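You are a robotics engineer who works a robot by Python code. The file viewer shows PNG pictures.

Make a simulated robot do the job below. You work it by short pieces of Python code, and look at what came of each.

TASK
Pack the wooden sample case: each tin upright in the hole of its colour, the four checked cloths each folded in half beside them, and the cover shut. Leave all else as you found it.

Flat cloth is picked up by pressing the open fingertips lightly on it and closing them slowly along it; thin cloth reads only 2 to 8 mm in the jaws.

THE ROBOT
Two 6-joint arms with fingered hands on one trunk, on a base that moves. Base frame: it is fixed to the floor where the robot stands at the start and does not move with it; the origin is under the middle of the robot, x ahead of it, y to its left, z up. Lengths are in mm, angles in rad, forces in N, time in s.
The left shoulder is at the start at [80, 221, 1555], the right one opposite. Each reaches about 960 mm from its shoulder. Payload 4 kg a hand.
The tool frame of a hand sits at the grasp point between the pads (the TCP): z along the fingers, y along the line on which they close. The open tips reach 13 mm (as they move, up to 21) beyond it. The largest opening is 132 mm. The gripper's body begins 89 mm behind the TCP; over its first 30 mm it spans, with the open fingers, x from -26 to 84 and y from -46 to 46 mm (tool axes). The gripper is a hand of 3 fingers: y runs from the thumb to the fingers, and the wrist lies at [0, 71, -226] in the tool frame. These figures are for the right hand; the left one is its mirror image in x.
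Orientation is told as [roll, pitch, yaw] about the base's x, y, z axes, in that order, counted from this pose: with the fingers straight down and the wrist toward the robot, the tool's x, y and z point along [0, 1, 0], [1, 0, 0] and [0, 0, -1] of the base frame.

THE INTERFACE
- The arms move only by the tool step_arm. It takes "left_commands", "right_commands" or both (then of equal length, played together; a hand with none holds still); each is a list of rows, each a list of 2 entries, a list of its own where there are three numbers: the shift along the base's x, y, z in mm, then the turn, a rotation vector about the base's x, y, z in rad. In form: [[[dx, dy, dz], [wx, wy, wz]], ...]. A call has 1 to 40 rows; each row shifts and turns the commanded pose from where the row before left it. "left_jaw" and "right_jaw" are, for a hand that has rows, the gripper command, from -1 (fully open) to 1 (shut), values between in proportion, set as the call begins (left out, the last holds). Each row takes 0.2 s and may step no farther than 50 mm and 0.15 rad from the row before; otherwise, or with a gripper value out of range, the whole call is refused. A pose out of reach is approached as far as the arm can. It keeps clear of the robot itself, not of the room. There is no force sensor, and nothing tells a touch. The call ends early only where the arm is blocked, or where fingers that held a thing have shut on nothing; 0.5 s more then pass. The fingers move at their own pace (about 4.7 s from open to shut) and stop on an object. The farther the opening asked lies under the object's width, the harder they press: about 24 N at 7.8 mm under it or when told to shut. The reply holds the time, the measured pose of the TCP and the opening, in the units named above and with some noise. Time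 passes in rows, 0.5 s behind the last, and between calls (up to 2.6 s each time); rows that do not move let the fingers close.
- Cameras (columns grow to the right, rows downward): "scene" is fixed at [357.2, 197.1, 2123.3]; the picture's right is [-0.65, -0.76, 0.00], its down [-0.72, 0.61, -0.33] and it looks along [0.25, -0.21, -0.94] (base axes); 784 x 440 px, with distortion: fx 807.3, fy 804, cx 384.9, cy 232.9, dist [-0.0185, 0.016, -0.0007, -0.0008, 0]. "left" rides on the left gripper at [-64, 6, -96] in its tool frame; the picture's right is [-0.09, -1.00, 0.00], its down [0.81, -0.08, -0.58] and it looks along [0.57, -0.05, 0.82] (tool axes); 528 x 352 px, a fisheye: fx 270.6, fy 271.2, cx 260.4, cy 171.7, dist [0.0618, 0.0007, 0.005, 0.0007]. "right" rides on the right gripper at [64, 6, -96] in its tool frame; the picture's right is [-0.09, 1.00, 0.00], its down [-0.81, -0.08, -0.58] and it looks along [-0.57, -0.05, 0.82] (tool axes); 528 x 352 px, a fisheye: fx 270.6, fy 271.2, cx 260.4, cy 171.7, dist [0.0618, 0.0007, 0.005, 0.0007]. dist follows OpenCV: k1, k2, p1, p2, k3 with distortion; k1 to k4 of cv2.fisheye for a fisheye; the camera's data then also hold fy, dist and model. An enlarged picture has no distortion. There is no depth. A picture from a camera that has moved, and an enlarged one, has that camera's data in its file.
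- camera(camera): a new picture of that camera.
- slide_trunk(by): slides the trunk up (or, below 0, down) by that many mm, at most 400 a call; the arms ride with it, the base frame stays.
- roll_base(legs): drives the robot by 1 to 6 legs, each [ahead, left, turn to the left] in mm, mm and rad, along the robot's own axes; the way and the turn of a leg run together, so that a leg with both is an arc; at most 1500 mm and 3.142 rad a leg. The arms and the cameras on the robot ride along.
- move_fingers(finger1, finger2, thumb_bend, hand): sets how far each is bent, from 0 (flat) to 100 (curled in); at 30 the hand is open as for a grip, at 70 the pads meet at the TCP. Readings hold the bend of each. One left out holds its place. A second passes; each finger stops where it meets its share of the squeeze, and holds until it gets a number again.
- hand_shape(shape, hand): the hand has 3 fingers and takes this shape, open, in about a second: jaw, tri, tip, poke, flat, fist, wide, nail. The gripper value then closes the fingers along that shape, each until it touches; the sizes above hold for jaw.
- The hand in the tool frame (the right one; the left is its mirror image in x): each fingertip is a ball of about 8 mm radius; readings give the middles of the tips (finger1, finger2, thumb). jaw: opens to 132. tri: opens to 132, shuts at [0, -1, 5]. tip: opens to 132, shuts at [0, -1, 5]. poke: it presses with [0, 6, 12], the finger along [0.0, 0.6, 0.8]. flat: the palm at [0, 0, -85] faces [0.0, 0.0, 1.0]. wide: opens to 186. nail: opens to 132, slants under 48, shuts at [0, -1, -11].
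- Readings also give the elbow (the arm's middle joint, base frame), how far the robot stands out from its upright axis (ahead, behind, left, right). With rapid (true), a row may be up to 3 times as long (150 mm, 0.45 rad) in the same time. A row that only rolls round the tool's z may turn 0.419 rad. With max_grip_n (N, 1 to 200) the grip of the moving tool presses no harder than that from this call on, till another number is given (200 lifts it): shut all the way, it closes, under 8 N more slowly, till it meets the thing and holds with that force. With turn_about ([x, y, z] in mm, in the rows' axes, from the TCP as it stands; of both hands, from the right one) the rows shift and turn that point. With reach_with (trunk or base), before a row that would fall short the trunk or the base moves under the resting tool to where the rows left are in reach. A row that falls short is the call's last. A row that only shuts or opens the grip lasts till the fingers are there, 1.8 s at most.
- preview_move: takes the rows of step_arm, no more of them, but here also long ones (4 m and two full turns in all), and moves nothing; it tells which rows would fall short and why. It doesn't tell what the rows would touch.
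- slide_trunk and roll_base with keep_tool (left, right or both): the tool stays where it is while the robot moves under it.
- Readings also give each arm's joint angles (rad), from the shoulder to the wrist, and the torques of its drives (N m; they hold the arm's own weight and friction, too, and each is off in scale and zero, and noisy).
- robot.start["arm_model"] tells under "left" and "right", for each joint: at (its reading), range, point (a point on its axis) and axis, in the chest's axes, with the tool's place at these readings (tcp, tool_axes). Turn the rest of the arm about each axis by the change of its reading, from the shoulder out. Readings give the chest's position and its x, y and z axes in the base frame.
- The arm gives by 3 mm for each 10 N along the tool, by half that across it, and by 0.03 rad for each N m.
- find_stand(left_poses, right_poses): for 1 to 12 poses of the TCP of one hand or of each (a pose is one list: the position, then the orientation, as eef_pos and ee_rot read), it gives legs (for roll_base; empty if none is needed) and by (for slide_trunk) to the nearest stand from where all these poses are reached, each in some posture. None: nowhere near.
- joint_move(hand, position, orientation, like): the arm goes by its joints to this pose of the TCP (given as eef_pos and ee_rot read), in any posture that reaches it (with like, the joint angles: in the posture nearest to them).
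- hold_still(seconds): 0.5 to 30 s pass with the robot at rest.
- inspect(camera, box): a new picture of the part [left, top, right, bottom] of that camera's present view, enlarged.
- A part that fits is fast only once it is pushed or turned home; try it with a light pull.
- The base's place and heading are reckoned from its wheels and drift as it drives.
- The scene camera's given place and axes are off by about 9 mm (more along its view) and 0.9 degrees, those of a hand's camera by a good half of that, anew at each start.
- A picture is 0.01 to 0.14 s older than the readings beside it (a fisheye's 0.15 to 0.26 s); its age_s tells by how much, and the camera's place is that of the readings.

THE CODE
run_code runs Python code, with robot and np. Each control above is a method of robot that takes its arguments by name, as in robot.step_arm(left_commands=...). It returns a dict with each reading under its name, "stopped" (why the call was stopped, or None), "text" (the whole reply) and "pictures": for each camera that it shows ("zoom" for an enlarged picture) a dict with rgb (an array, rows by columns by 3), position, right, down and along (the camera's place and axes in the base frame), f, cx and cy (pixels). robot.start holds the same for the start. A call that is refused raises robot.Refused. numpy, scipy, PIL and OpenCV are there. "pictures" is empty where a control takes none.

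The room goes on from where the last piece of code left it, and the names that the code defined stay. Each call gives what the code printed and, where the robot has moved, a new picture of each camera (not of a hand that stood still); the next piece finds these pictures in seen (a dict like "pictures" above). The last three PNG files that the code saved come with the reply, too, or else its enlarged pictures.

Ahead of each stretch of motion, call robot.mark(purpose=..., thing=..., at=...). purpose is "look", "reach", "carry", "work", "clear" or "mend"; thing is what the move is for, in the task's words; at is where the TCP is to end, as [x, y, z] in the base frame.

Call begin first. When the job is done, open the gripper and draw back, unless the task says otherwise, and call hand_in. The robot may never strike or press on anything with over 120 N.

Request:
begin()

```text
The code runs in /workdir/runs/start0.
t: 0.0
left_eef_pos: [618.1, 232.9, 933.1]
left_ee_rot: [-0.002, 0.077, -0.004]
left_finger_gap: 132.0
left_shape: jaw
left_bend: [30.0, 30.0, 30.0]
left_fingertips: [[-11.7, 74.8, 5.5], [12.0, 73.8, 5.9], [-0.2, -75.3, 4.1]]
left_joint angles: [0.023, 0.702, 0.0, 0.609, -0.017, -2.056, -0.03]
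left_joint torques: [1.36, 20.56, -1.53, 4.59, 0.29, -17.08, -0.12]
left_elbow: [351.0, 227.0, 1293.0]
right_eef_pos: [528.9, -385.1, 893.2]
right_ee_rot: [0.04, 0.094, 0.016]
right_finger_gap: 132.0
right_shape: jaw
right_bend: [30.0, 30.0, 30.0]
right_fingertips: [[12.1, 74.6, 5.0], [-11.5, 73.9, 4.5], [0.3, -74.5, 3.7]]
right_joint angles: [0.323, 0.497, 0.0, 0.833, -0.232, -2.061, -0.382]
right_joint torques: [-2.04, 18.99, -0.05, 6.78, -0.27, -24.8, 0.12]
right_elbow: [282.0, -288.0, 1244.0]
trunk travel left (down, up): [-808.0, 32.0]
robot x, y, heading: [4.4, -0.7, -0.0]
stands out: [760.0, 290.0, 290.0, 440.0]
chest position: [45.9, -2.1, 1558.3]
chest axes: [[0.9996, 0.0001, -0.0295], [-0.0001, 1.0, 0.0013], [0.0295, -0.0013, 0.9996]]
at 0 s; pictures: scene, right, left
```

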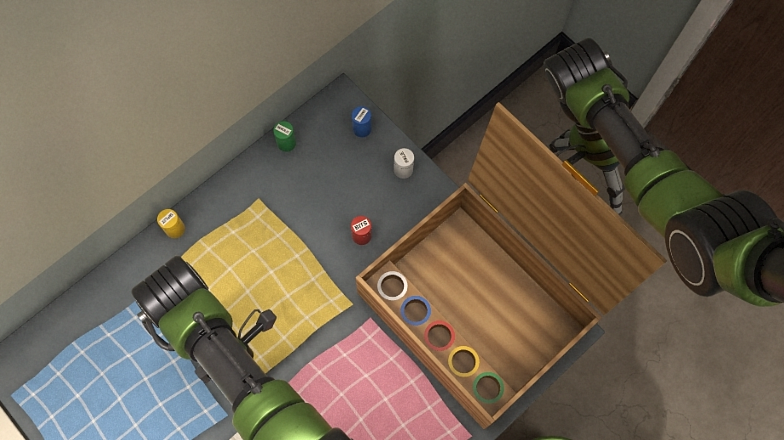

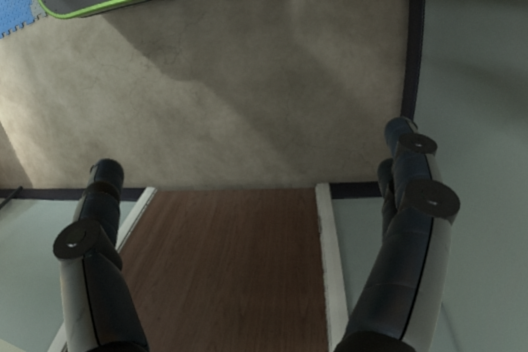

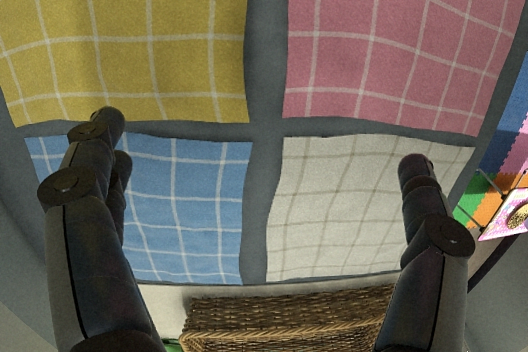

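```python
import json
s=robot.start
print(s.keys())
for k,v in s['pictures'].items():
    print(k,{a:(b if a!='rgb' else b.shape) for a,b in v.items()})
print(json.dumps(s['arm_model'],default=str))
from PIL import Image
Image.fromarray(s['pictures']['scene']['rgb']).resize((1568,880),Image.LANCZOS).save('sc.png')
r=robot.inspect(camera='scene',box=[340,80,680,440])
print(r.keys(), r['text'])
z=r['pictures']['zoom']
print({a:(b if a!='rgb' else b.shape) for a,b in z.items()})
Image.fromarray(z['rgb']).save('z1.png')
```

```text
dict_keys(['stopped', 'text', 't', 'left_eef_pos', 'left_ee_rot', 'left_finger_gap', 'left_shape', 'left_bend', 'left_fingertips', 'left_joint angles', 'left_joint torques', 'left_elbow', 'right_eef_pos', 'right_ee_rot', 'right_finger_gap', 'right_shape', 'right_bend', 'right_fingertips', 'right_joint angles', 'right_joint torques', 'right_elbow', 'trunk travel left (down, up)', 'robot x, y, heading', 'stands out', 'chest position', 'chest axes', 'pictures', 'arm_model'])
scene {'position': array([ 357.2,  197.1, 2123.3]), 'right': array([-0.6461, -0.7632,  0.    ]), 'down': array([-0.7213,  0.6106, -0.327 ]), 'along': array([ 0.2496, -0.2113, -0.945 ]), 'f': 807.3, 'cx': 384.9, 'cy': 232.9, 'fy': 804.0, 'dist': array([-0.0185,  0.016 , -0.0007, -0.0008,  0.    ]), 'model': 'radial', 'age_s': 0.087, 'rgb': (440, 784, 3)}
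right {'position': array([ 544.2, -323.2,  990.9]), 'right': array([ 0.9923, -0.0767, -0.0971]), 'down': array([-0.0112, -0.8372,  0.5468]), 'along': array([-0.1232, -0.5416, -0.8316]), 'f': 270.6, 'cx': 260.4, 'cy': 171.7, 'fy': 271.2, 'dist': array([0.0618, 0.0007, 0.005 , 0.0007]), 'model': 'fisheye', 'age_s': 0.178, 'rgb': (352, 528, 3)}
left {'position': array([ 631. ,  169. , 1027.8]), 'right': array([-0.993 , -0.0906,  0.0753]), 'down': array([-0.0305,  0.8154,  0.5782]), 'along': array([-0.1138,  0.5718, -0.8124]), 'f': 270.6, 'cx': 260.4, 'cy': 171.7, 'fy': 271.2, 'dist': array([0.0618, 0.0007, 0.005 , 0.0007]), 'model': 'fisheye', 'age_s': 0.211, 'rgb': (352, 528, 3)}
{"left": {"at": [0.02304, 0.7018, 0.0, 0.60964, -0.0178, -2.05635, -0.02897], "range": [[-1.8675, 1.8675], [-1.15192, 2.16421], [0.0, 0.0], [0.03491, 2.56563], [-2.86234, 2.86234], [-2.00713, 2.00713], [-3.00197, 3.00197]], "point": [[31.2, 223.0, 101.2], [34.2, 222.9, -2.4], [109.3, 224.4, -86.1], [312.8, 228.8, -256.2], [410.7, 230.9, -318.1], [637.1, 236.0, -371.1], [591.2, 236.0, -423.9]], "axis": [[-0.0295, 0.0013, 0.9996], [0.023, -0.9997, 0.002], [0.0, 0.0, 0.0], [0.023, -0.9997, 0.002], [-0.9734, -0.0219, 0.228], [0.019, -0.9997, -0.0153], [0.6561, 0.0009, 0.7546]], "slides": [false, false, false, false, false, false, false], "tcp": [562.4, 235.4, -595.5], "tool_axes": [[0.003, 1.0, -0.0038], [0.9998, -0.003, -0.0175], [-0.0176, -0.0037, -0.9998]]}, "right": {"at": [0.32376, 0.49829, 0.0, 0.83182, -0.23126, -2.06054, -0.38258], "range": [[-1.8675, 1.8675], [-1.15192, 2.16421], [0.0, 0.0], [0.03491, 2.56563], [-2.86234, 2.86234], [-2.00713, 2.00713], [-3.00197, 3.00197]], "point": [[31.2, -218.6, 101.8], [34.2, -218.8, -1.8], [88.1, -236.0, -99.1], [244.8, -286.8, -306.9], [338.8, -317.8, -367.1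], [554.5, -389.7, -416.1], [507.5, -388.5, -468.1]], "axis": [[0.0295, -0.0013, -0.9996], [-0.318, -0.9481, -0.0081], [0.0, 0.0, 0.0], [-0.318, -0.9481, -0.0081], [0.9273, -0.3093, -0.2108], [-0.2643, -0.9399, 0.2161], [-0.6701, 0.0178, -0.742]], "slides": [false, false, false, false, false, false, false], "tcp": [475.6, -382.7, -638.9], "tool_axes": [[-0.0138, 0.9992, 0.0364], [0.9992, 0.0151, -0.0358], [-0.0363, 0.0359, -0.9987]]}}
dict_keys(['stopped', 'text', '1.22 times; it has an f, cx and cy of its own', 'pictures']) 1.22 times; it has an f, cx and cy of its own
{'position': array([ 357.2,  197.1, 2123.3]), 'right': array([-0.6461, -0.7632,  0.    ]), 'down': array([-0.7213,  0.6106, -0.327 ]), 'along': array([ 0.2496, -0.2113, -0.945 ]), 'f': 986.7, 'cx': 274.5, 'cy': 188.0, 'age_s': 0.087, 'rgb': (443, 784, 3)}
at 0 s; pictures: sc.png, z1.png
```

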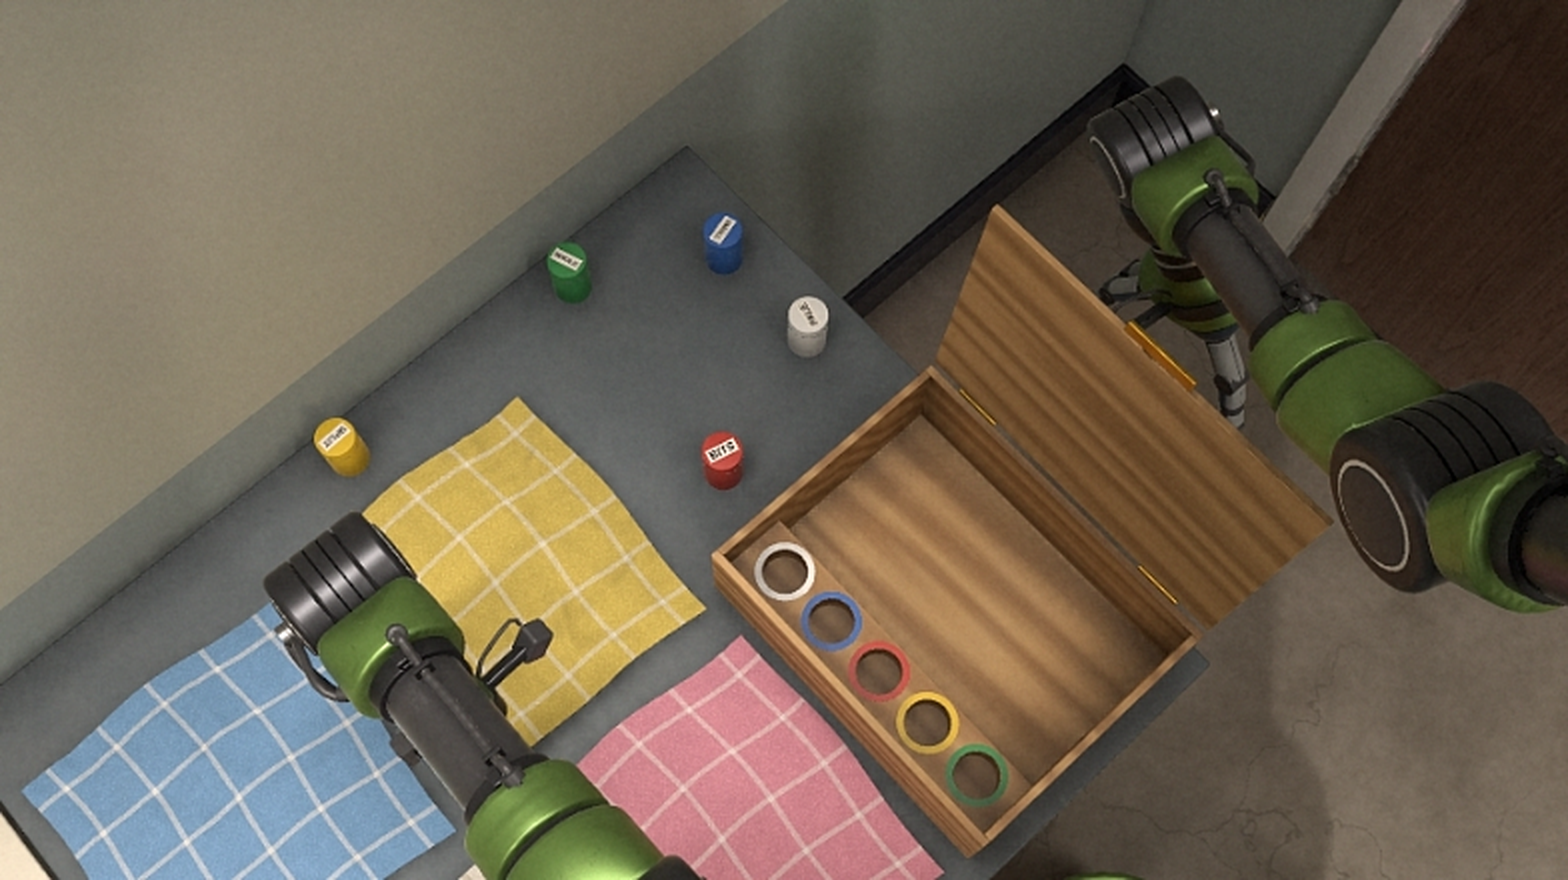

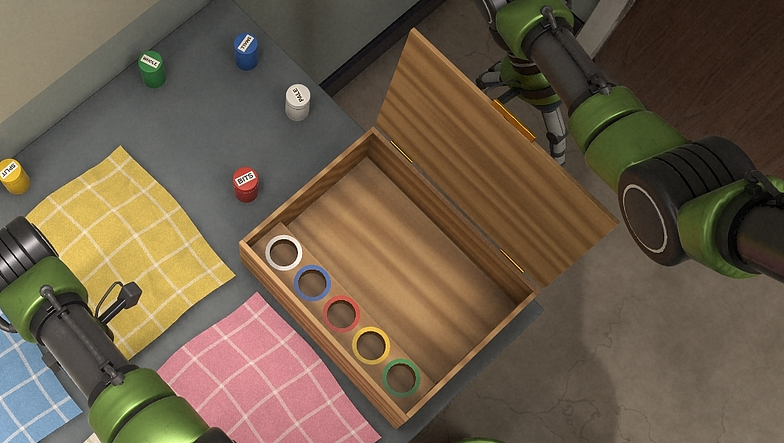

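```python
import cv2
from scipy.spatial.transform import Rotation as Rot
np.set_printoptions(precision=1,suppress=True,linewidth=160)
def camR(p): return np.array([p['right'],p['down'],p['along']],float).T
def ray(p,uv):
    uv=np.array(uv,float).reshape(-1,1,2)
    K=np.array([[p['f'],0,p['cx']],[0,p.get('fy',p['f']),p['cy']],[0,0,1.]])
    m=p.get('model')
    if m=='fisheye': n=cv2.fisheye.undistortPoints(uv,K,np.array(p['dist'],float))
    elif m=='radial': n=cv2.undistortPoints(uv,K,np.array(p['dist'],float))
    else: n=cv2.undistortPoints(uv,K,np.zeros(5))
    n=n.reshape(-1,2); d=np.c_[n,np.ones(len(n))]@camR(p).T
    d/=np.linalg.norm(d,axis=1)[:,None]
    return d if len(d)>1 else d[0]
def onz(p,uv,z):
    d=ray(p,uv); o=np.array(p['position'],float)
    if d.ndim==1: return o+d*(z-o[2])/d[2]
    return o+d*((z-o[2])/d[:,2])[:,None]
def proj(p,X):
    X=np.array(X,float); one=X.ndim==1; X=X.reshape(-1,3)
    c=(X-np.array(p['position']))@camR(p)
    K=np.array([[p['f'],0,p['cx']],[0,p.get('fy',p['f']),p['cy']],[0,0,1.]])
    m=p.get('model')
    if m=='fisheye':
        r=np.hypot(c[:,0],c[:,1]); th=np.arctan2(r,c[:,2]); k=p['dist']
        td=th*(1+k[0]*th**2+k[1]*th**4+k[2]*th**6+k[3]*th**8)
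        sc=td/np.maximum(r,1e-9); uv=np.c_[K[0,0]*c[:,0]*sc+K[0,2],K[1,1]*c[:,1]*sc+K[1,2]]
    else:
        uv=cv2.projectPoints(c.reshape(-1,1,3),np.zeros(3),np.zeros(3),K,np.array(p['dist'],float) if m=='radial' else np.zeros(5))[0].reshape(-1,2)
    return uv[0] if one else uv
def tri(obs):
    A=np.zeros((3,3));b=np.zeros(3);L=[]
    for p,uv in obs:
        d=ray(p,uv);o=np.array(p['position'],float);M=np.eye(3)-np.outer(d,d);A+=M;b+=M@o;L.append((M,o))
    X=np.linalg.solve(A,b)
    return X,[round(float(np.linalg.norm(M@(X-o))),1) for M,o in L]
def zoom(cam,box,name):
    z=robot.inspect(camera=cam,box=box)['pictures']['zoom']
    Image.fromarray(z['rgb']).save(name); return z
def up(p,name,k=3,box=None):
    im=Image.fromarray(p['rgb'])
    if box: im=im.crop(box)
    im.resize((im.width*k,im.height*k),Image.LANCZOS).save(name)
S0=s['pictures']['scene'];L0=s['pictures']['left'];R0=s['pictures']['right']
up(L0,'l.png',3)
zc=zoom('scene',[330,250,530,440],'z1.png')
zt=zoom('scene',[250,80,430,260],'z2.png')
print(zc['rgb'].shape,zc['f'],zt['f'])
```

```text
(443, 784, 3) 1871.2 1980.0
at 0 s; pictures: l.png, z1.png, z2.png
```

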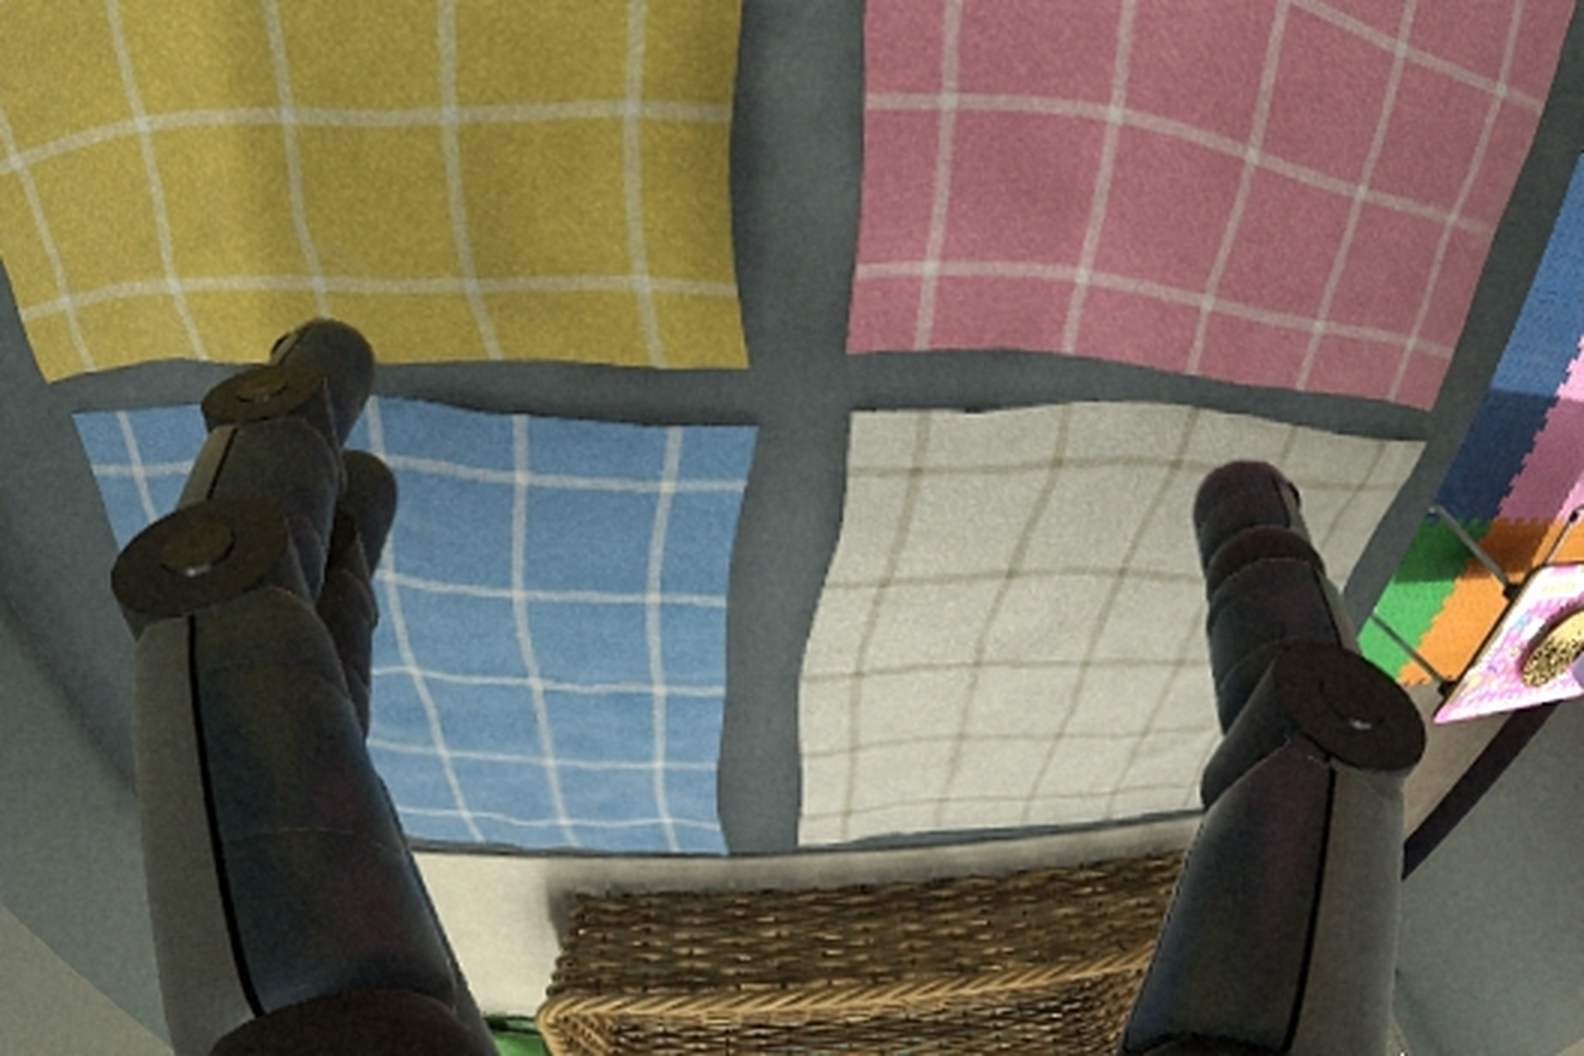

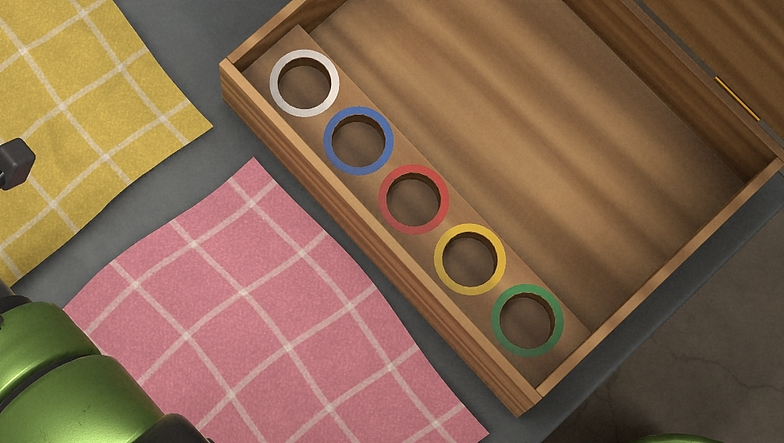

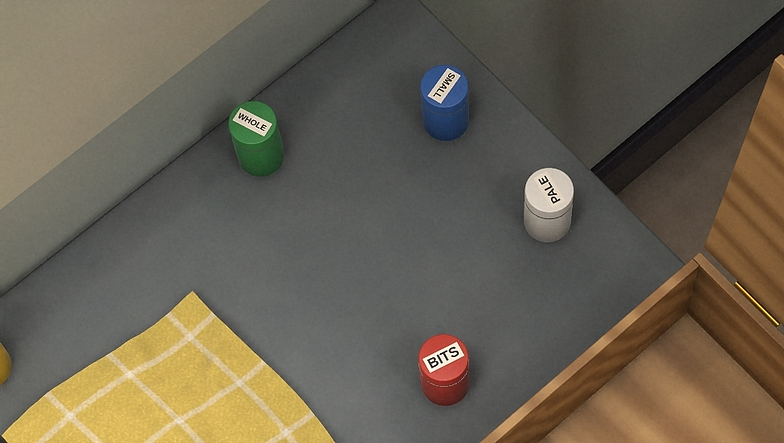

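```python
def px(uv,k): return (np.array(uv,float)+0.5)/k-0.5
for a,b in [((757,427),(455,831)),((852,410),(476,866)),((668,485),(413,823)),((520,480),(371,770))]:
    print(tri([(L0,px(a,3)),(S0,px(b,2))]))
def topview(p,z,xr,yr,res=1.0,name=None,grid=50):
    xs=np.arange(xr[1],xr[0],-res); ys=np.arange(yr[1],yr[0],-res)
    X,Y=np.meshgrid(xs,ys,indexing='ij')
    P=np.c_[X.ravel(),Y.ravel(),np.full(X.size,z)]
    uv=proj(p,P).reshape(len(xs),len(ys),2).astype(np.float32)
    im=cv2.remap(p['rgb'],uv[...,0],uv[...,1],cv2.INTER_CUBIC).copy()
    if grid:
        ov=im.copy()
        for x in np.arange(np.ceil(xr[0]/grid)*grid,xr[1],grid):
            r=int(round((xr[1]-x)/res)); cv2.line(ov,(0,r),(im.shape[1],r),(0,255,255),1); cv2.putText(im,str(int(x)),(2,r-2),0,0.4,(255,255,255),1);cv2.putText(ov,str(int(x)),(2,r-2),0,0.4,(255,255,255),1)
        for y in np.arange(np.ceil(yr[0]/grid)*grid,yr[1],grid):
            c=int(round((yr[1]-y)/res)); cv2.line(ov,(c,0),(c,im.shape[0]),(0,255,255),1); cv2.putText(im,str(int(y)),(c+2,12),0,0.4,(255,255,255),1);cv2.putText(ov,str(int(y)),(c+2,12),0,0.4,(255,255,255),1)
        im=cv2.addWeighted(im,0.7,ov,0.3,0)
    if name: Image.fromarray(im).save(name)
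    return im
```

```text
(array([620. , 290. , 819.8]), [9.6, 9.6])
(array([589.6, 292.1, 806.8]), [11.3, 11.3])
(array([647.1, 314.2, 813. ]), [9.7, 9.7])
(array([701.4, 318.5, 803.2]), [13.4, 13.4])
at 0 s; pictures: none, as the robot has not moved
```

```python
topview(S0,810,(250,1050),(-500,650),1.0,'t1.png');
topview(L0,810,(250,1050),(-200,750),1.0,'t2.png');
```

```text
at 0 s; pictures: t1.png, t2.png
```

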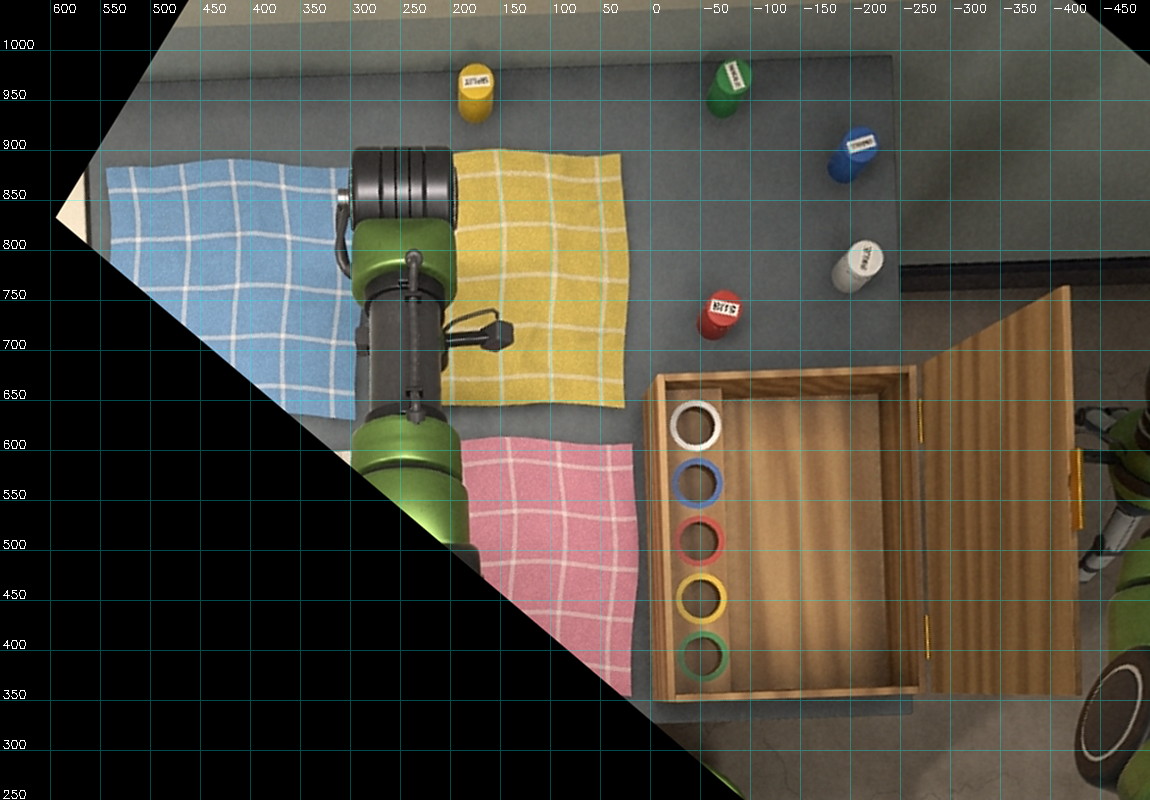

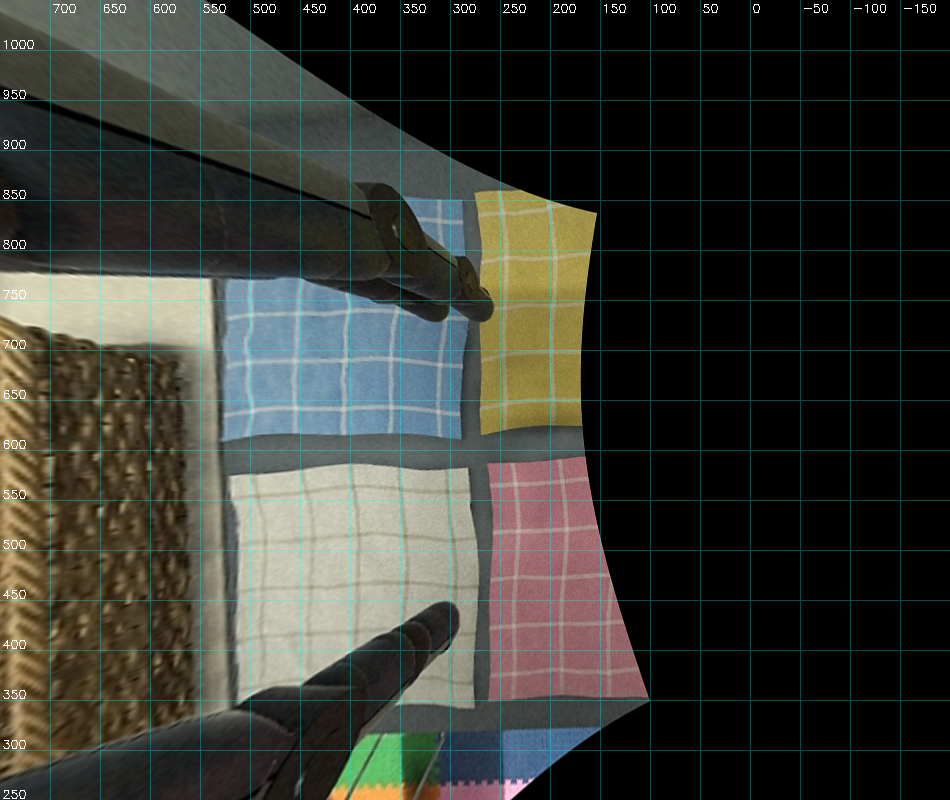

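```python
up(R0,'r.png',3)
zb=zoom('scene',[440,320,660,440],'z1.png')
for uv in [(45,12),(60,16),(100,9),(160,1),(22,0)]:
    print(uv,[onz(R0,uv,z) for z in (0,150,300)])
from scipy.optimize import least_squares
AM=s['arm_model']
RD=np.array([[0,1,0],[1,0,0],[0,0,-1.]]).T
def Rrpy(rpy): return Rot.from_euler('xyz',rpy).as_matrix()@RD
def rpyR(R): return Rot.from_matrix(R@RD.T).as_euler('xyz')
def fk(h,q,chest=None,axes=None,full=False):
    m=AM[h]; R=np.eye(3); t=np.zeros(3); pts=[]
    for i in range(7):
        a=np.array(m['axis'][i],float); p=np.array(m['point'][i],float)
        pts.append(R@p+t)
        if np.linalg.norm(a)<.5: continue
        Ri=Rot.from_rotvec(a/np.linalg.norm(a)*(q[i]-m['at'][i])).as_matrix()
        t=R@(p-Ri@p)+t; R=R@Ri
    P=R@np.array(m['tcp'])+t; T=R@np.array(m['tool_axes']).T
    C=np.array(axes if axes is not None else s['chest axes']).T; c=np.array(chest if chest is not None else s['chest position'])
    if full: return C@P+c, C@T, np.array(pts)@C.T+c
    return C@P+c, C@T
for h in ('left','right'):
    P,T,pts=fk(h,s[h+'_joint angles'],full=True); print(h,P,np.round(rpyR(T),3).tolist(),s[h+'_eef_pos'],s[h+'_ee_rot']); print(pts)
    P,T,pts=fk(h,s[h+'_joint angles'],axes=np.array(s['chest axes']).T,full=True); print(h,P,np.round(rpyR(T),3).tolist())
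```

```text
(45, 12) [array([-471.7, -138.6,   -0. ]), array([-317.9, -166.5,  150. ]), array([-164.1, -194.5,  300. ])]
(60, 16) [array([-389.2, -179.1,    0. ]), array([-247.9, -201. ,  150. ]), array([-106.6, -222.8,  300. ])]
(100, 9) [array([-173.8, -204.9,    0. ]), array([ -65.1, -222.8,  150. ]), array([  43.6, -240.7,  300. ])]
(160, 1) [array([  90.3, -232.4,    0. ]), array([ 159. , -246.2,  150. ]), array([ 227.7, -259.9,  300. ])]
(22, 0) [array([-600.3,  -44.5,    0. ]), array([-427.1,  -86.7,  150. ]), array([-253.8, -128.9,  300. ])]
left [590.5 233.8 946.7] [-0.004, 0.047, -0.004] [618.1, 232.9, 933.1] [-0.002, 0.077, -0.004]
[[  80.1  220.8 1658.8]
 [  80.   220.8 1555.2]
 [ 152.6  222.4 1469.3]
 [ 351.   227.1 1293.3]
 [ 447.1  229.2 1228.5]
 [ 671.8  234.4 1168.8]
 [ 624.3  234.4 1117.4]]
left [625.7 232.2 979.2] [-0.006, -0.012, -0.004]
right [ 502.1 -383.6  904.9] [0.037, 0.066, 0.016] [528.9, -385.1, 893.2] [0.04, 0.094, 0.016]
[[  80.1 -220.8 1658.9]
 [  80.1 -220.9 1555.2]
 [ 131.  -237.9 1456.3]
 [ 281.2 -288.2 1243.7]
 [ 373.5 -319.  1180.7]
 [ 587.7 -390.7 1125.2]
 [ 539.1 -389.5 1074.6]]
right [ 539.7 -385.4  933.9] [0.034, 0.007, 0.015]
at 0 s; pictures: r.png, z1.png
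```

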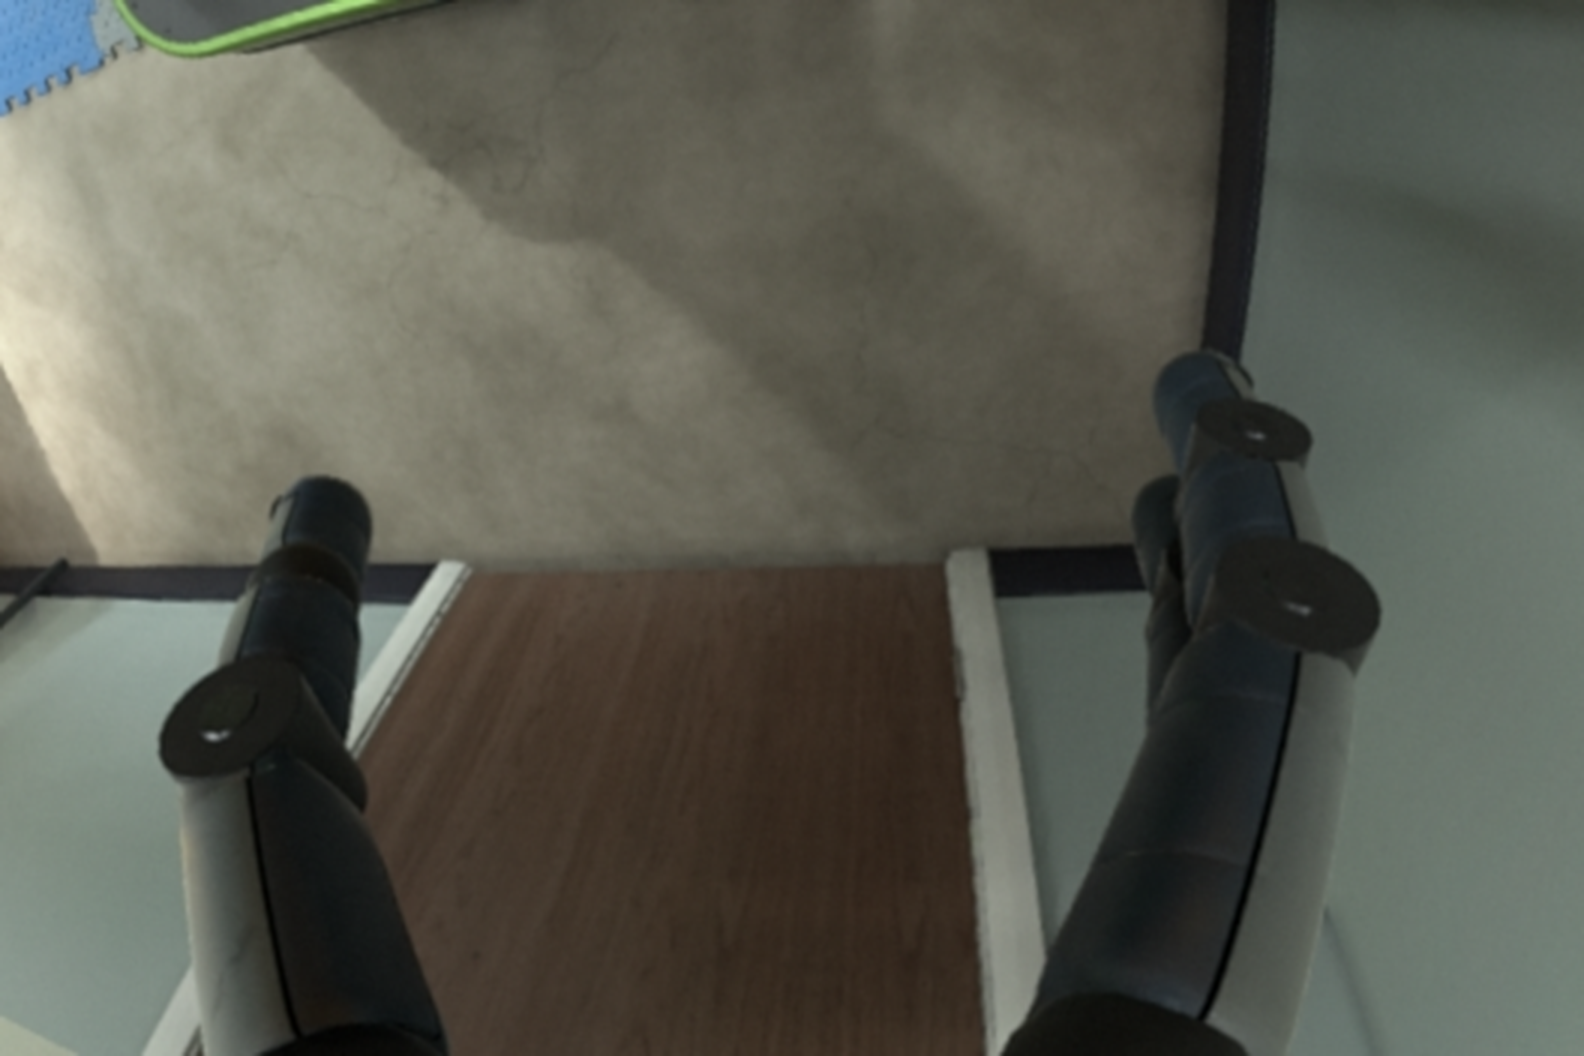

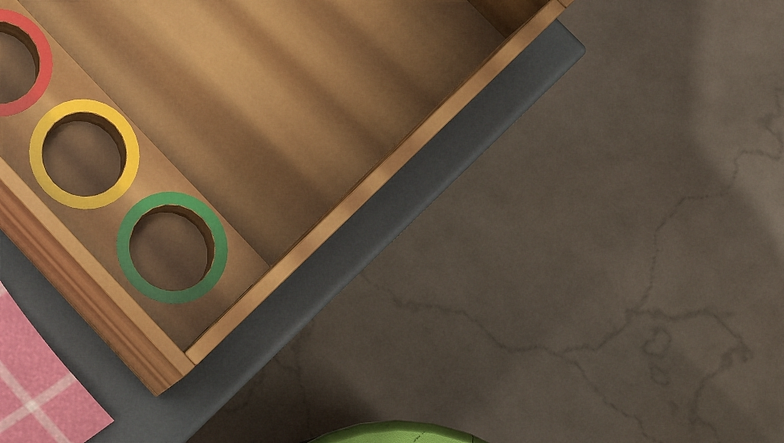

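```python
def overlay(p,sets,name,k=2,box=None):
    im=np.array(Image.fromarray(p['rgb']).resize((p['rgb'].shape[1]*k,p['rgb'].shape[0]*k),Image.LANCZOS)).copy()
    for pts,col in sets:
        for uv in np.atleast_2d(proj(p,pts)):
            c=((uv+0.5)*k-0.5)
            if np.all(np.abs(c)<1e4): cv2.circle(im,(int(round(c[0])),int(round(c[1]))),3,col,-1)
    if box: im=im[box[1]*k:box[3]*k,box[0]*k:box[2]*k]
    Image.fromarray(im).save(name)
sets=[]
for h in ('left','right'):
    P,T,pts=fk(h,s[h+'_joint angles'],full=True)
    ft=np.array(s[h+'_fingertips']); cam=np.array([64 if h=='right' else -64,6,-96])
    sets.append((np.vstack([pts[3:],P+ft@T.T,P+T@cam]),(255,0,0)))
    P=np.array(s[h+'_eef_pos']);T=Rrpy(s[h+'_ee_rot'])
    sets.append((np.vstack([P+T@np.array([0,71,-226]),P+ft@T.T,P+T@cam]),(0,255,255)))
overlay(S0,sets,'o.png')
r=robot.preview_move(left_commands=[[[0,0,-50],[0,-0.077,0]],[[100,0,0],[0,0,0]],[[100,0,0],[0,0,0]],[[100,0,0],[0,0,0]]]); print(r)
for yaw in (0,1.57,-1.57,3.1):
    print(yaw,robot.find_stand(left_poses=[[930,170,840,0,0,yaw]])['text'] if True else '')
```

```text
{'stopped': None, 'text': 'left hand would fall short: row 1, 2, 3, 4 (row 1: the arm is stretched; short by 41.0 mm and 0.07 rad; no clear posture reaches the last pose from here; with reach_with the robot looks for a place from which the rows are in reach)\nleft fingertips at the last pose, as now bent (base frame): [[982.0, 221.0, 888.0], [982.0, 245.0, 888.0], [833.0, 234.0, 881.0]]', 'left hand would fall short': 'row 1, 2, 3, 4 (row 1: the arm is stretched; short by 41.0 mm and 0.07 rad; no clear posture reaches the last pose from here; with reach_with the robot looks for a place from which the rows are in reach)', 'left fingertips at the last pose, as now bent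 (base frame)': [[982.0, 221.0, 888.0], [982.0, 245.0, 888.0], [833.0, 234.0, 881.0]], 'pictures': {}}
0 legs: [[600.0, -450.0, 0.0]]
by: -100.0
1.57 legs: [[300.0, 150.0, 0.0]]
by: -400.0
-1.57 legs: [[150.0, 75.0, 0.0], [0.0, 0.0, -1.047]]
by: -300.0
3.1 legs: [[225.0, 75.0, 0.0]]
by: -400.0
at 0 s; pictures: scene, o.png
```

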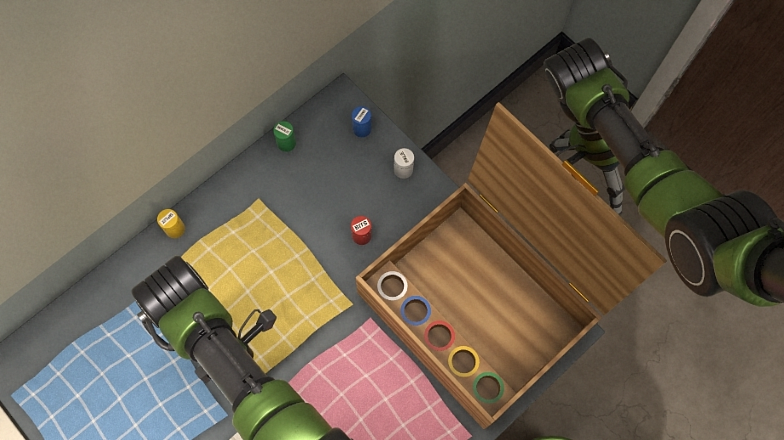

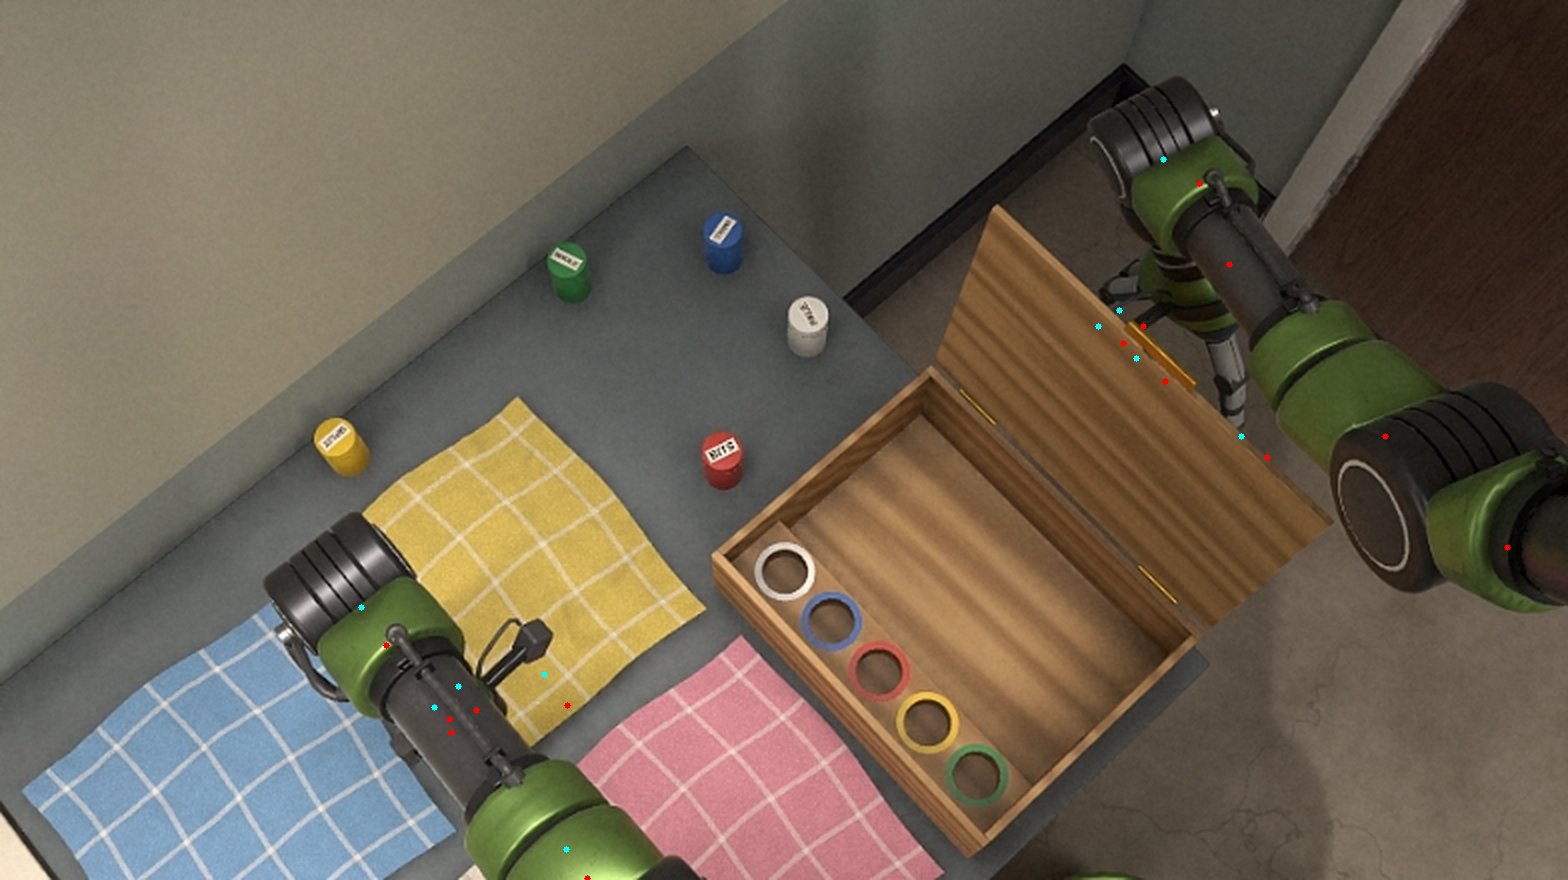

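```python
C0=np.array(s['chest axes']).T; c0=np.array(s['chest position'])
for h in ('left','right'):
    P,T=fk(h,s[h+'_joint angles'])
    t=np.array(s[h+'_eef_pos'])-C0@P
    print(h,t,np.round(rpyR(C0@T),3).tolist(),s[h+'_ee_rot'], 'chest in upright frame',C0.T@(c0-t))
# size of things from the scene picture
zc=zoom('scene',[340,170,480,310],'z1.png')
zl=zoom('scene',[440,90,680,340],'z2.png')
zr=zoom('scene',[330,205,400,255],'z3.png')
```

```text
left [-0.   0.2  3.9] [-0.003, 0.077, -0.003] [-0.002, 0.077, -0.004] chest in upright frame [   0.1   -0.3 1555.1]
right [ 0.3 -0.3  4. ] [0.039, 0.096, 0.016] [0.04, 0.094, 0.016] chest in upright frame [  -0.3    0.2 1555. ]
at 0 s; pictures: z1.png, z2.png, z3.png
```

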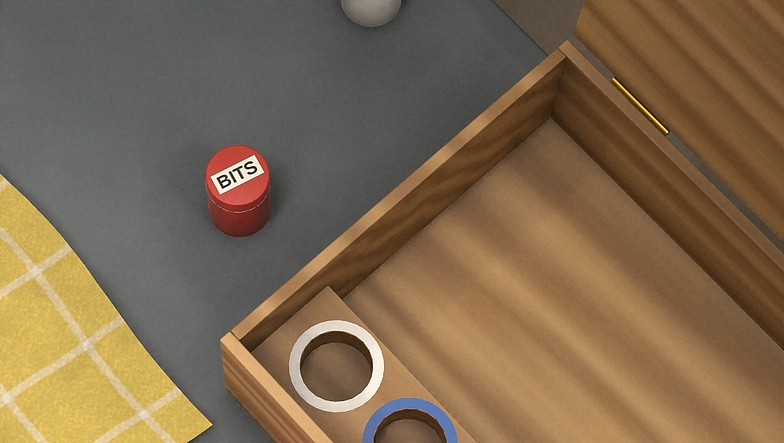

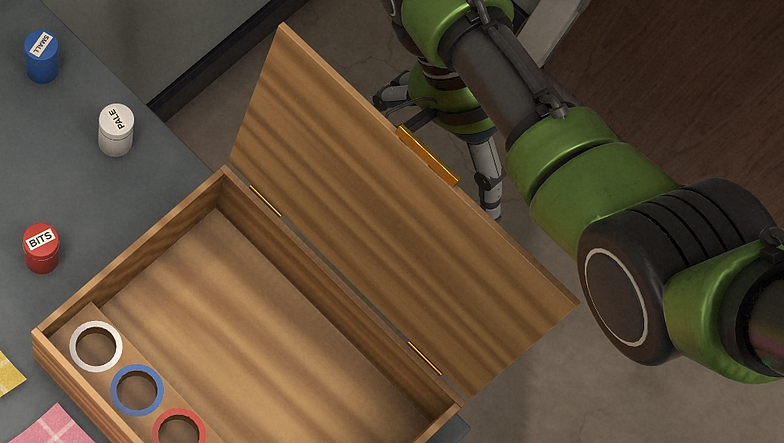

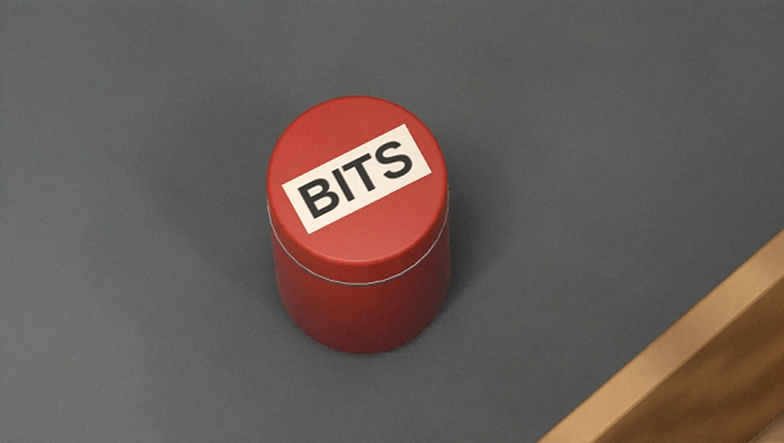

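```python
ZT=798
def height(p,top,bot,z0):
    B=onz(p,bot,z0); d=ray(p,top); o=np.array(p['position'])
    t=np.dot(B[:2]-o[:2],d[:2])/np.dot(d[:2],d[:2]); X=o+t*d
    return B,X
print('tin',height(zr,(359,262),(364,353),ZT))
print('tin dia',np.linalg.norm(onz(zr,(267,182),ZT+50)-onz(zr,(449,177),ZT+50)))
print('outer wall corner',height(zc,(220,340),(225,392),ZT))
print('inner corner',height(zc,(565,53),(552,118),ZT+8))
for z in (825,830): print('hole',np.linalg.norm(onz(zc,(301,367),z)-onz(zc,(372,365),z)),np.linalg.norm(onz(zc,(289,367),z)-onz(zc,(384,365),z)))
print('hole depth',height(zc,(336,331),(337,345),ZT+8))
print('rack',height(zc,(331,287),(333,300),ZT+8))
for n,uv in dict(FL=(712,555),FR=(933,366),NR=(1200,640),NL=(984,843)).items(): print(n,onz(S0,px(uv,2),ZT+72))
for n,uv in dict(w=(785,571),b=(831,621),r=(879,671),y=(927,722),g=(977,775)).items(): print(n,onz(S0,px(uv,2),ZT+28))
for n,uv in dict(w=(808,315),b=(723,230),r=(722,450),y=(335,437),g=(567,260)).items(): print('tin',n,onz(S0,px(uv,2),ZT+50))
for z in (1080,1100,1120): print('lid',z,onz(S0,px((996,206),2),z),onz(S0,px((1333,519),2),z))
print('table',onz(S0,px((688,147),2),ZT),onz(S0,px((1209,662),2),ZT),onz(S0,px((996,879),2),ZT))
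```

```text
tin (array([716.3, -54.7, 798. ]), array([716. , -55.1, 852.7]))
tin dia 34.57232300055234
outer wall corner (array([654. ,   7.5, 798. ]), array([653.5,   6.8, 899.3]))
inner corner (array([ 655.7, -229.3,  806. ]), array([ 657.1, -228.4,  899.4]))
hole 37.49507162733364 50.15893693410978
hole 37.350670981768815 49.96576533688994
hole depth (array([633.4, -53.9, 806. ]), array([633.9, -53.3, 833. ]))
rack (array([654. , -68.6, 806. ]), array([654.8, -67.7, 829.8]))
FL [660.6   1.8 870. ]
FR [ 668.2 -245.2  870. ]
NR [ 356.1 -248.7  870. ]
NL [350.5 -10.5 870. ]
w [621.3 -42.5 826. ]
b [564.3 -43.7 826. ]
r [507.3 -46.1 826. ]
y [450.9 -47.8 826. ]
g [393.3 -49.7 826. ]
tin w [ 779.  -202.7  848. ]
tin b [ 889.7 -199.1  848. ]
tin r [731.3 -66.5 848. ]
tin y [950.7 174.7 848. ]
tin g [955.3 -76.2 848. ]
lid 1080 [ 680.  -290.6 1080. ] [ 357.2 -302.8 1080. ]
lid 1100 [ 673.8 -281.3 1100. ] [ 357.2 -293.2 1100. ]
lid 1120 [ 667.7 -271.9 1120. ] [ 357.2 -283.6 1120. ]
table [ 998.4 -245.2  798. ] [ 337.8 -266.7  798. ] [323.1 -10.5 798. ]
at 0 s; pictures: none, as the robot has not moved
```

```python
za=zoom('scene',[345,252,425,312],'z1.png')
zb=zoom('scene',[430,172,510,222],'z2.png')
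zd=zoom('scene',[455,365,545,435],'z3.png')
```

```text
at 0 s; pictures: z1.png, z2.png, z3.png
```

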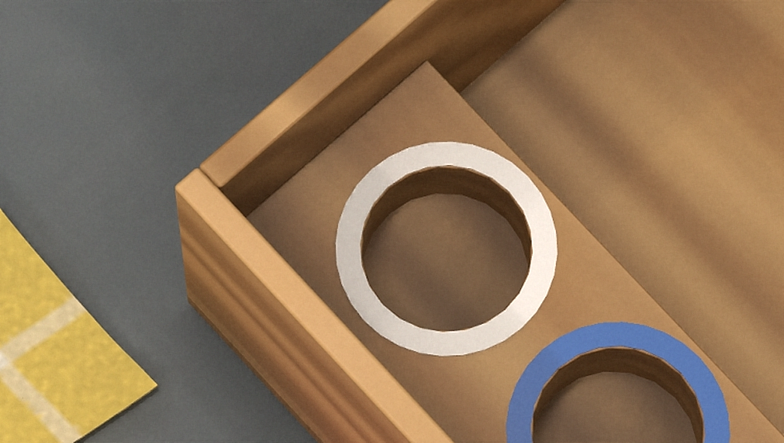

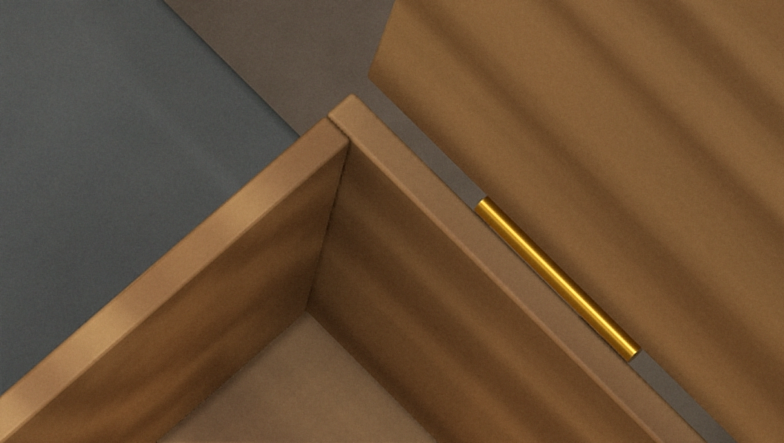

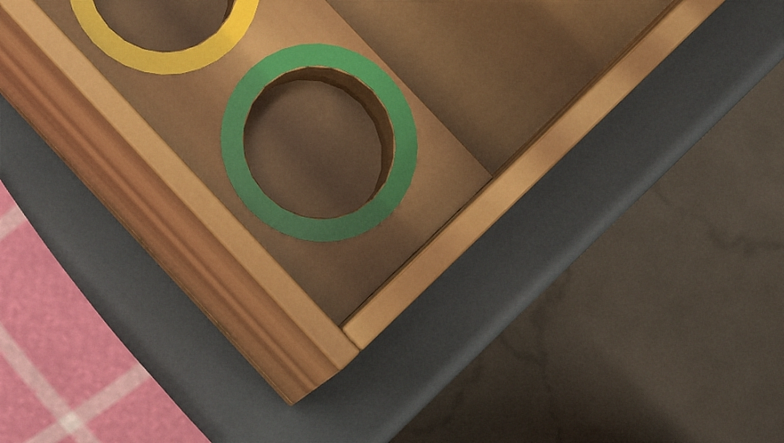

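```python
print('outer FL',height(za,(176,189),(188,301),ZT))
print('outer NL',height(zd,(333,372),(292,405),ZT))
print('inner FR',height(zb,(349,143),(306,309),ZT+8))
for z in (885,895):
    print(z,'top outer FL',onz(za,(176,189),z),'inner',onz(za,(221,186),z),'FR in',onz(zb,(349,143),z),'FR out',onz(zb,(353,95),z),'NL in',onz(zd,(343,327),z),'NL out',onz(zd,(333,372),z))
print('rack FR',onz(za,(428,62),ZT+30),'rack NR',onz(zd,(492,177),ZT+30), 'floor',onz(za,(461,93),ZT+8))
print('hole w',onz(za,(446,248),ZT+30),'g',onz(zd,(319,142),ZT+30))
print('hole dia',np.linalg.norm(onz(za,(361,250),ZT+30)-onz(za,(532,247),ZT+30)),np.linalg.norm(onz(zd,(244,143),ZT+30)-onz(zd,(395,142),ZT+30)))
print('hole depth',height(za,(445,166),(447,194),ZT+8))
print('hinge',onz(zb,(481,203),895),onz(zb,(635,356),895),'lid corner',onz(zb,(369,77),900))

QI=[0,1,3,4,5,6]
def fku(h,q):  # upright frame, trunk at start height
    return fk(h,q,full=True)
def fkt(h,q,chest,axes):
    P,T,pts=fku(h,q); C=np.array(axes).T; c=np.array(chest); o=np.array([0,0,1555.])
    return C@(P-o)+c, C@T, (pts-o)@C.T+c
def chest_for(bx=0,by=0,trunk=0,tilt=0.0295,head=0):
    C=Rot.from_euler('z',head).as_matrix()@Rot.from_euler('y',tilt).as_matrix()
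    return np.array([bx,by,130*tilt])+C@np.array([0,0,1555.+trunk]), C.T
def ik(h,P,T,chest,axes,q0=None,n=12,seed=0,margin=0.03):
    m=AM[h]; lo=np.array([m['range'][i][0] for i in QI])+margin; hi=np.array([m['range'][i][1] for i in QI])-margin
    rng=np.random.default_rng(seed); out=[]
    def res(x):
        q=np.zeros(7);q[QI]=x; p,t,_=fkt(h,q,chest,axes)
        return np.r_[p-P,200*Rot.from_matrix(t@T.T).as_rotvec()]
    starts=[np.clip(np.array(q0)[QI],lo+1e-3,hi-1e-3)] if q0 is not None else [lo+(hi-lo)*rng.random(6) for _ in range(n)]
    for x0 in starts:
        r=least_squares(res,x0,bounds=(lo,hi),max_nfev=40)
        q=np.zeros(7);q[QI]=r.x; e=np.linalg.norm(r.fun)
        if q0 is not None: return q,e
        if e<1 and not any(np.abs(q-o).max()<0.05 for o in out): out.append(q)
    return out
import time;t0=time.time()
ch,ax=chest_for()
print(ch,ik('left',np.array([600,200,900.]),Rrpy([0,0,1.57]),ch,ax),time.time()-t0)
```

```text
outer FL (array([655.2,   6.1, 798. ]), array([654.9,   5.7, 891.8]))
outer NL (array([349. ,  -4.6, 798. ]), array([348.8,  -4.6, 881.7]))
inner FR (array([ 656.9, -229.2,  806. ]), array([ 656.6, -229.4,  892.7]))
885 top outer FL [656.5   4.6 885. ] inner [650.8  -3.2 885. ] FR in [ 658.5 -232.1  885. ] FR out [ 665.2 -239.2  885. ] NL in [355.1 -13.1 885. ] NL out [348.8  -4.1 885. ]
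895 top outer FL [654.1   6.2 895. ] inner [648.4  -1.6 895. ] FR in [ 656.1 -228.6  895. ] FR out [ 662.7 -235.6  895. ] NL in [355.1 -11.4 895. ] NL out [348.9  -2.4 895. ]
rack FR [656.4 -67.3 828. ] rack NR [358.  -76.8 828. ] floor [650.8 -72.7 806. ]
hole w [620.3 -41.9 828. ] g [392.7 -49.4 828. ]
hole dia 38.608208863040666 38.33964382065553
hole depth (array([634.4, -54.5, 806. ]), array([634.8, -54. , 829.1]))
hinge [ 631.3 -239.2  895. ] [ 590.7 -240.4  895. ] lid corner [ 662.3 -238.6  900. ]
[  45.9    0.  1558.2] [array([ 0.1,  0.3,  0. ,  1.2, -2.4,  1.5, -1.7]), array([ 0.1,  0.3,  0. ,  1.2,  0.7, -1.5,  1.4])] 0.30765533447265625
at 0 s; pictures: none, as the robot has not moved
```

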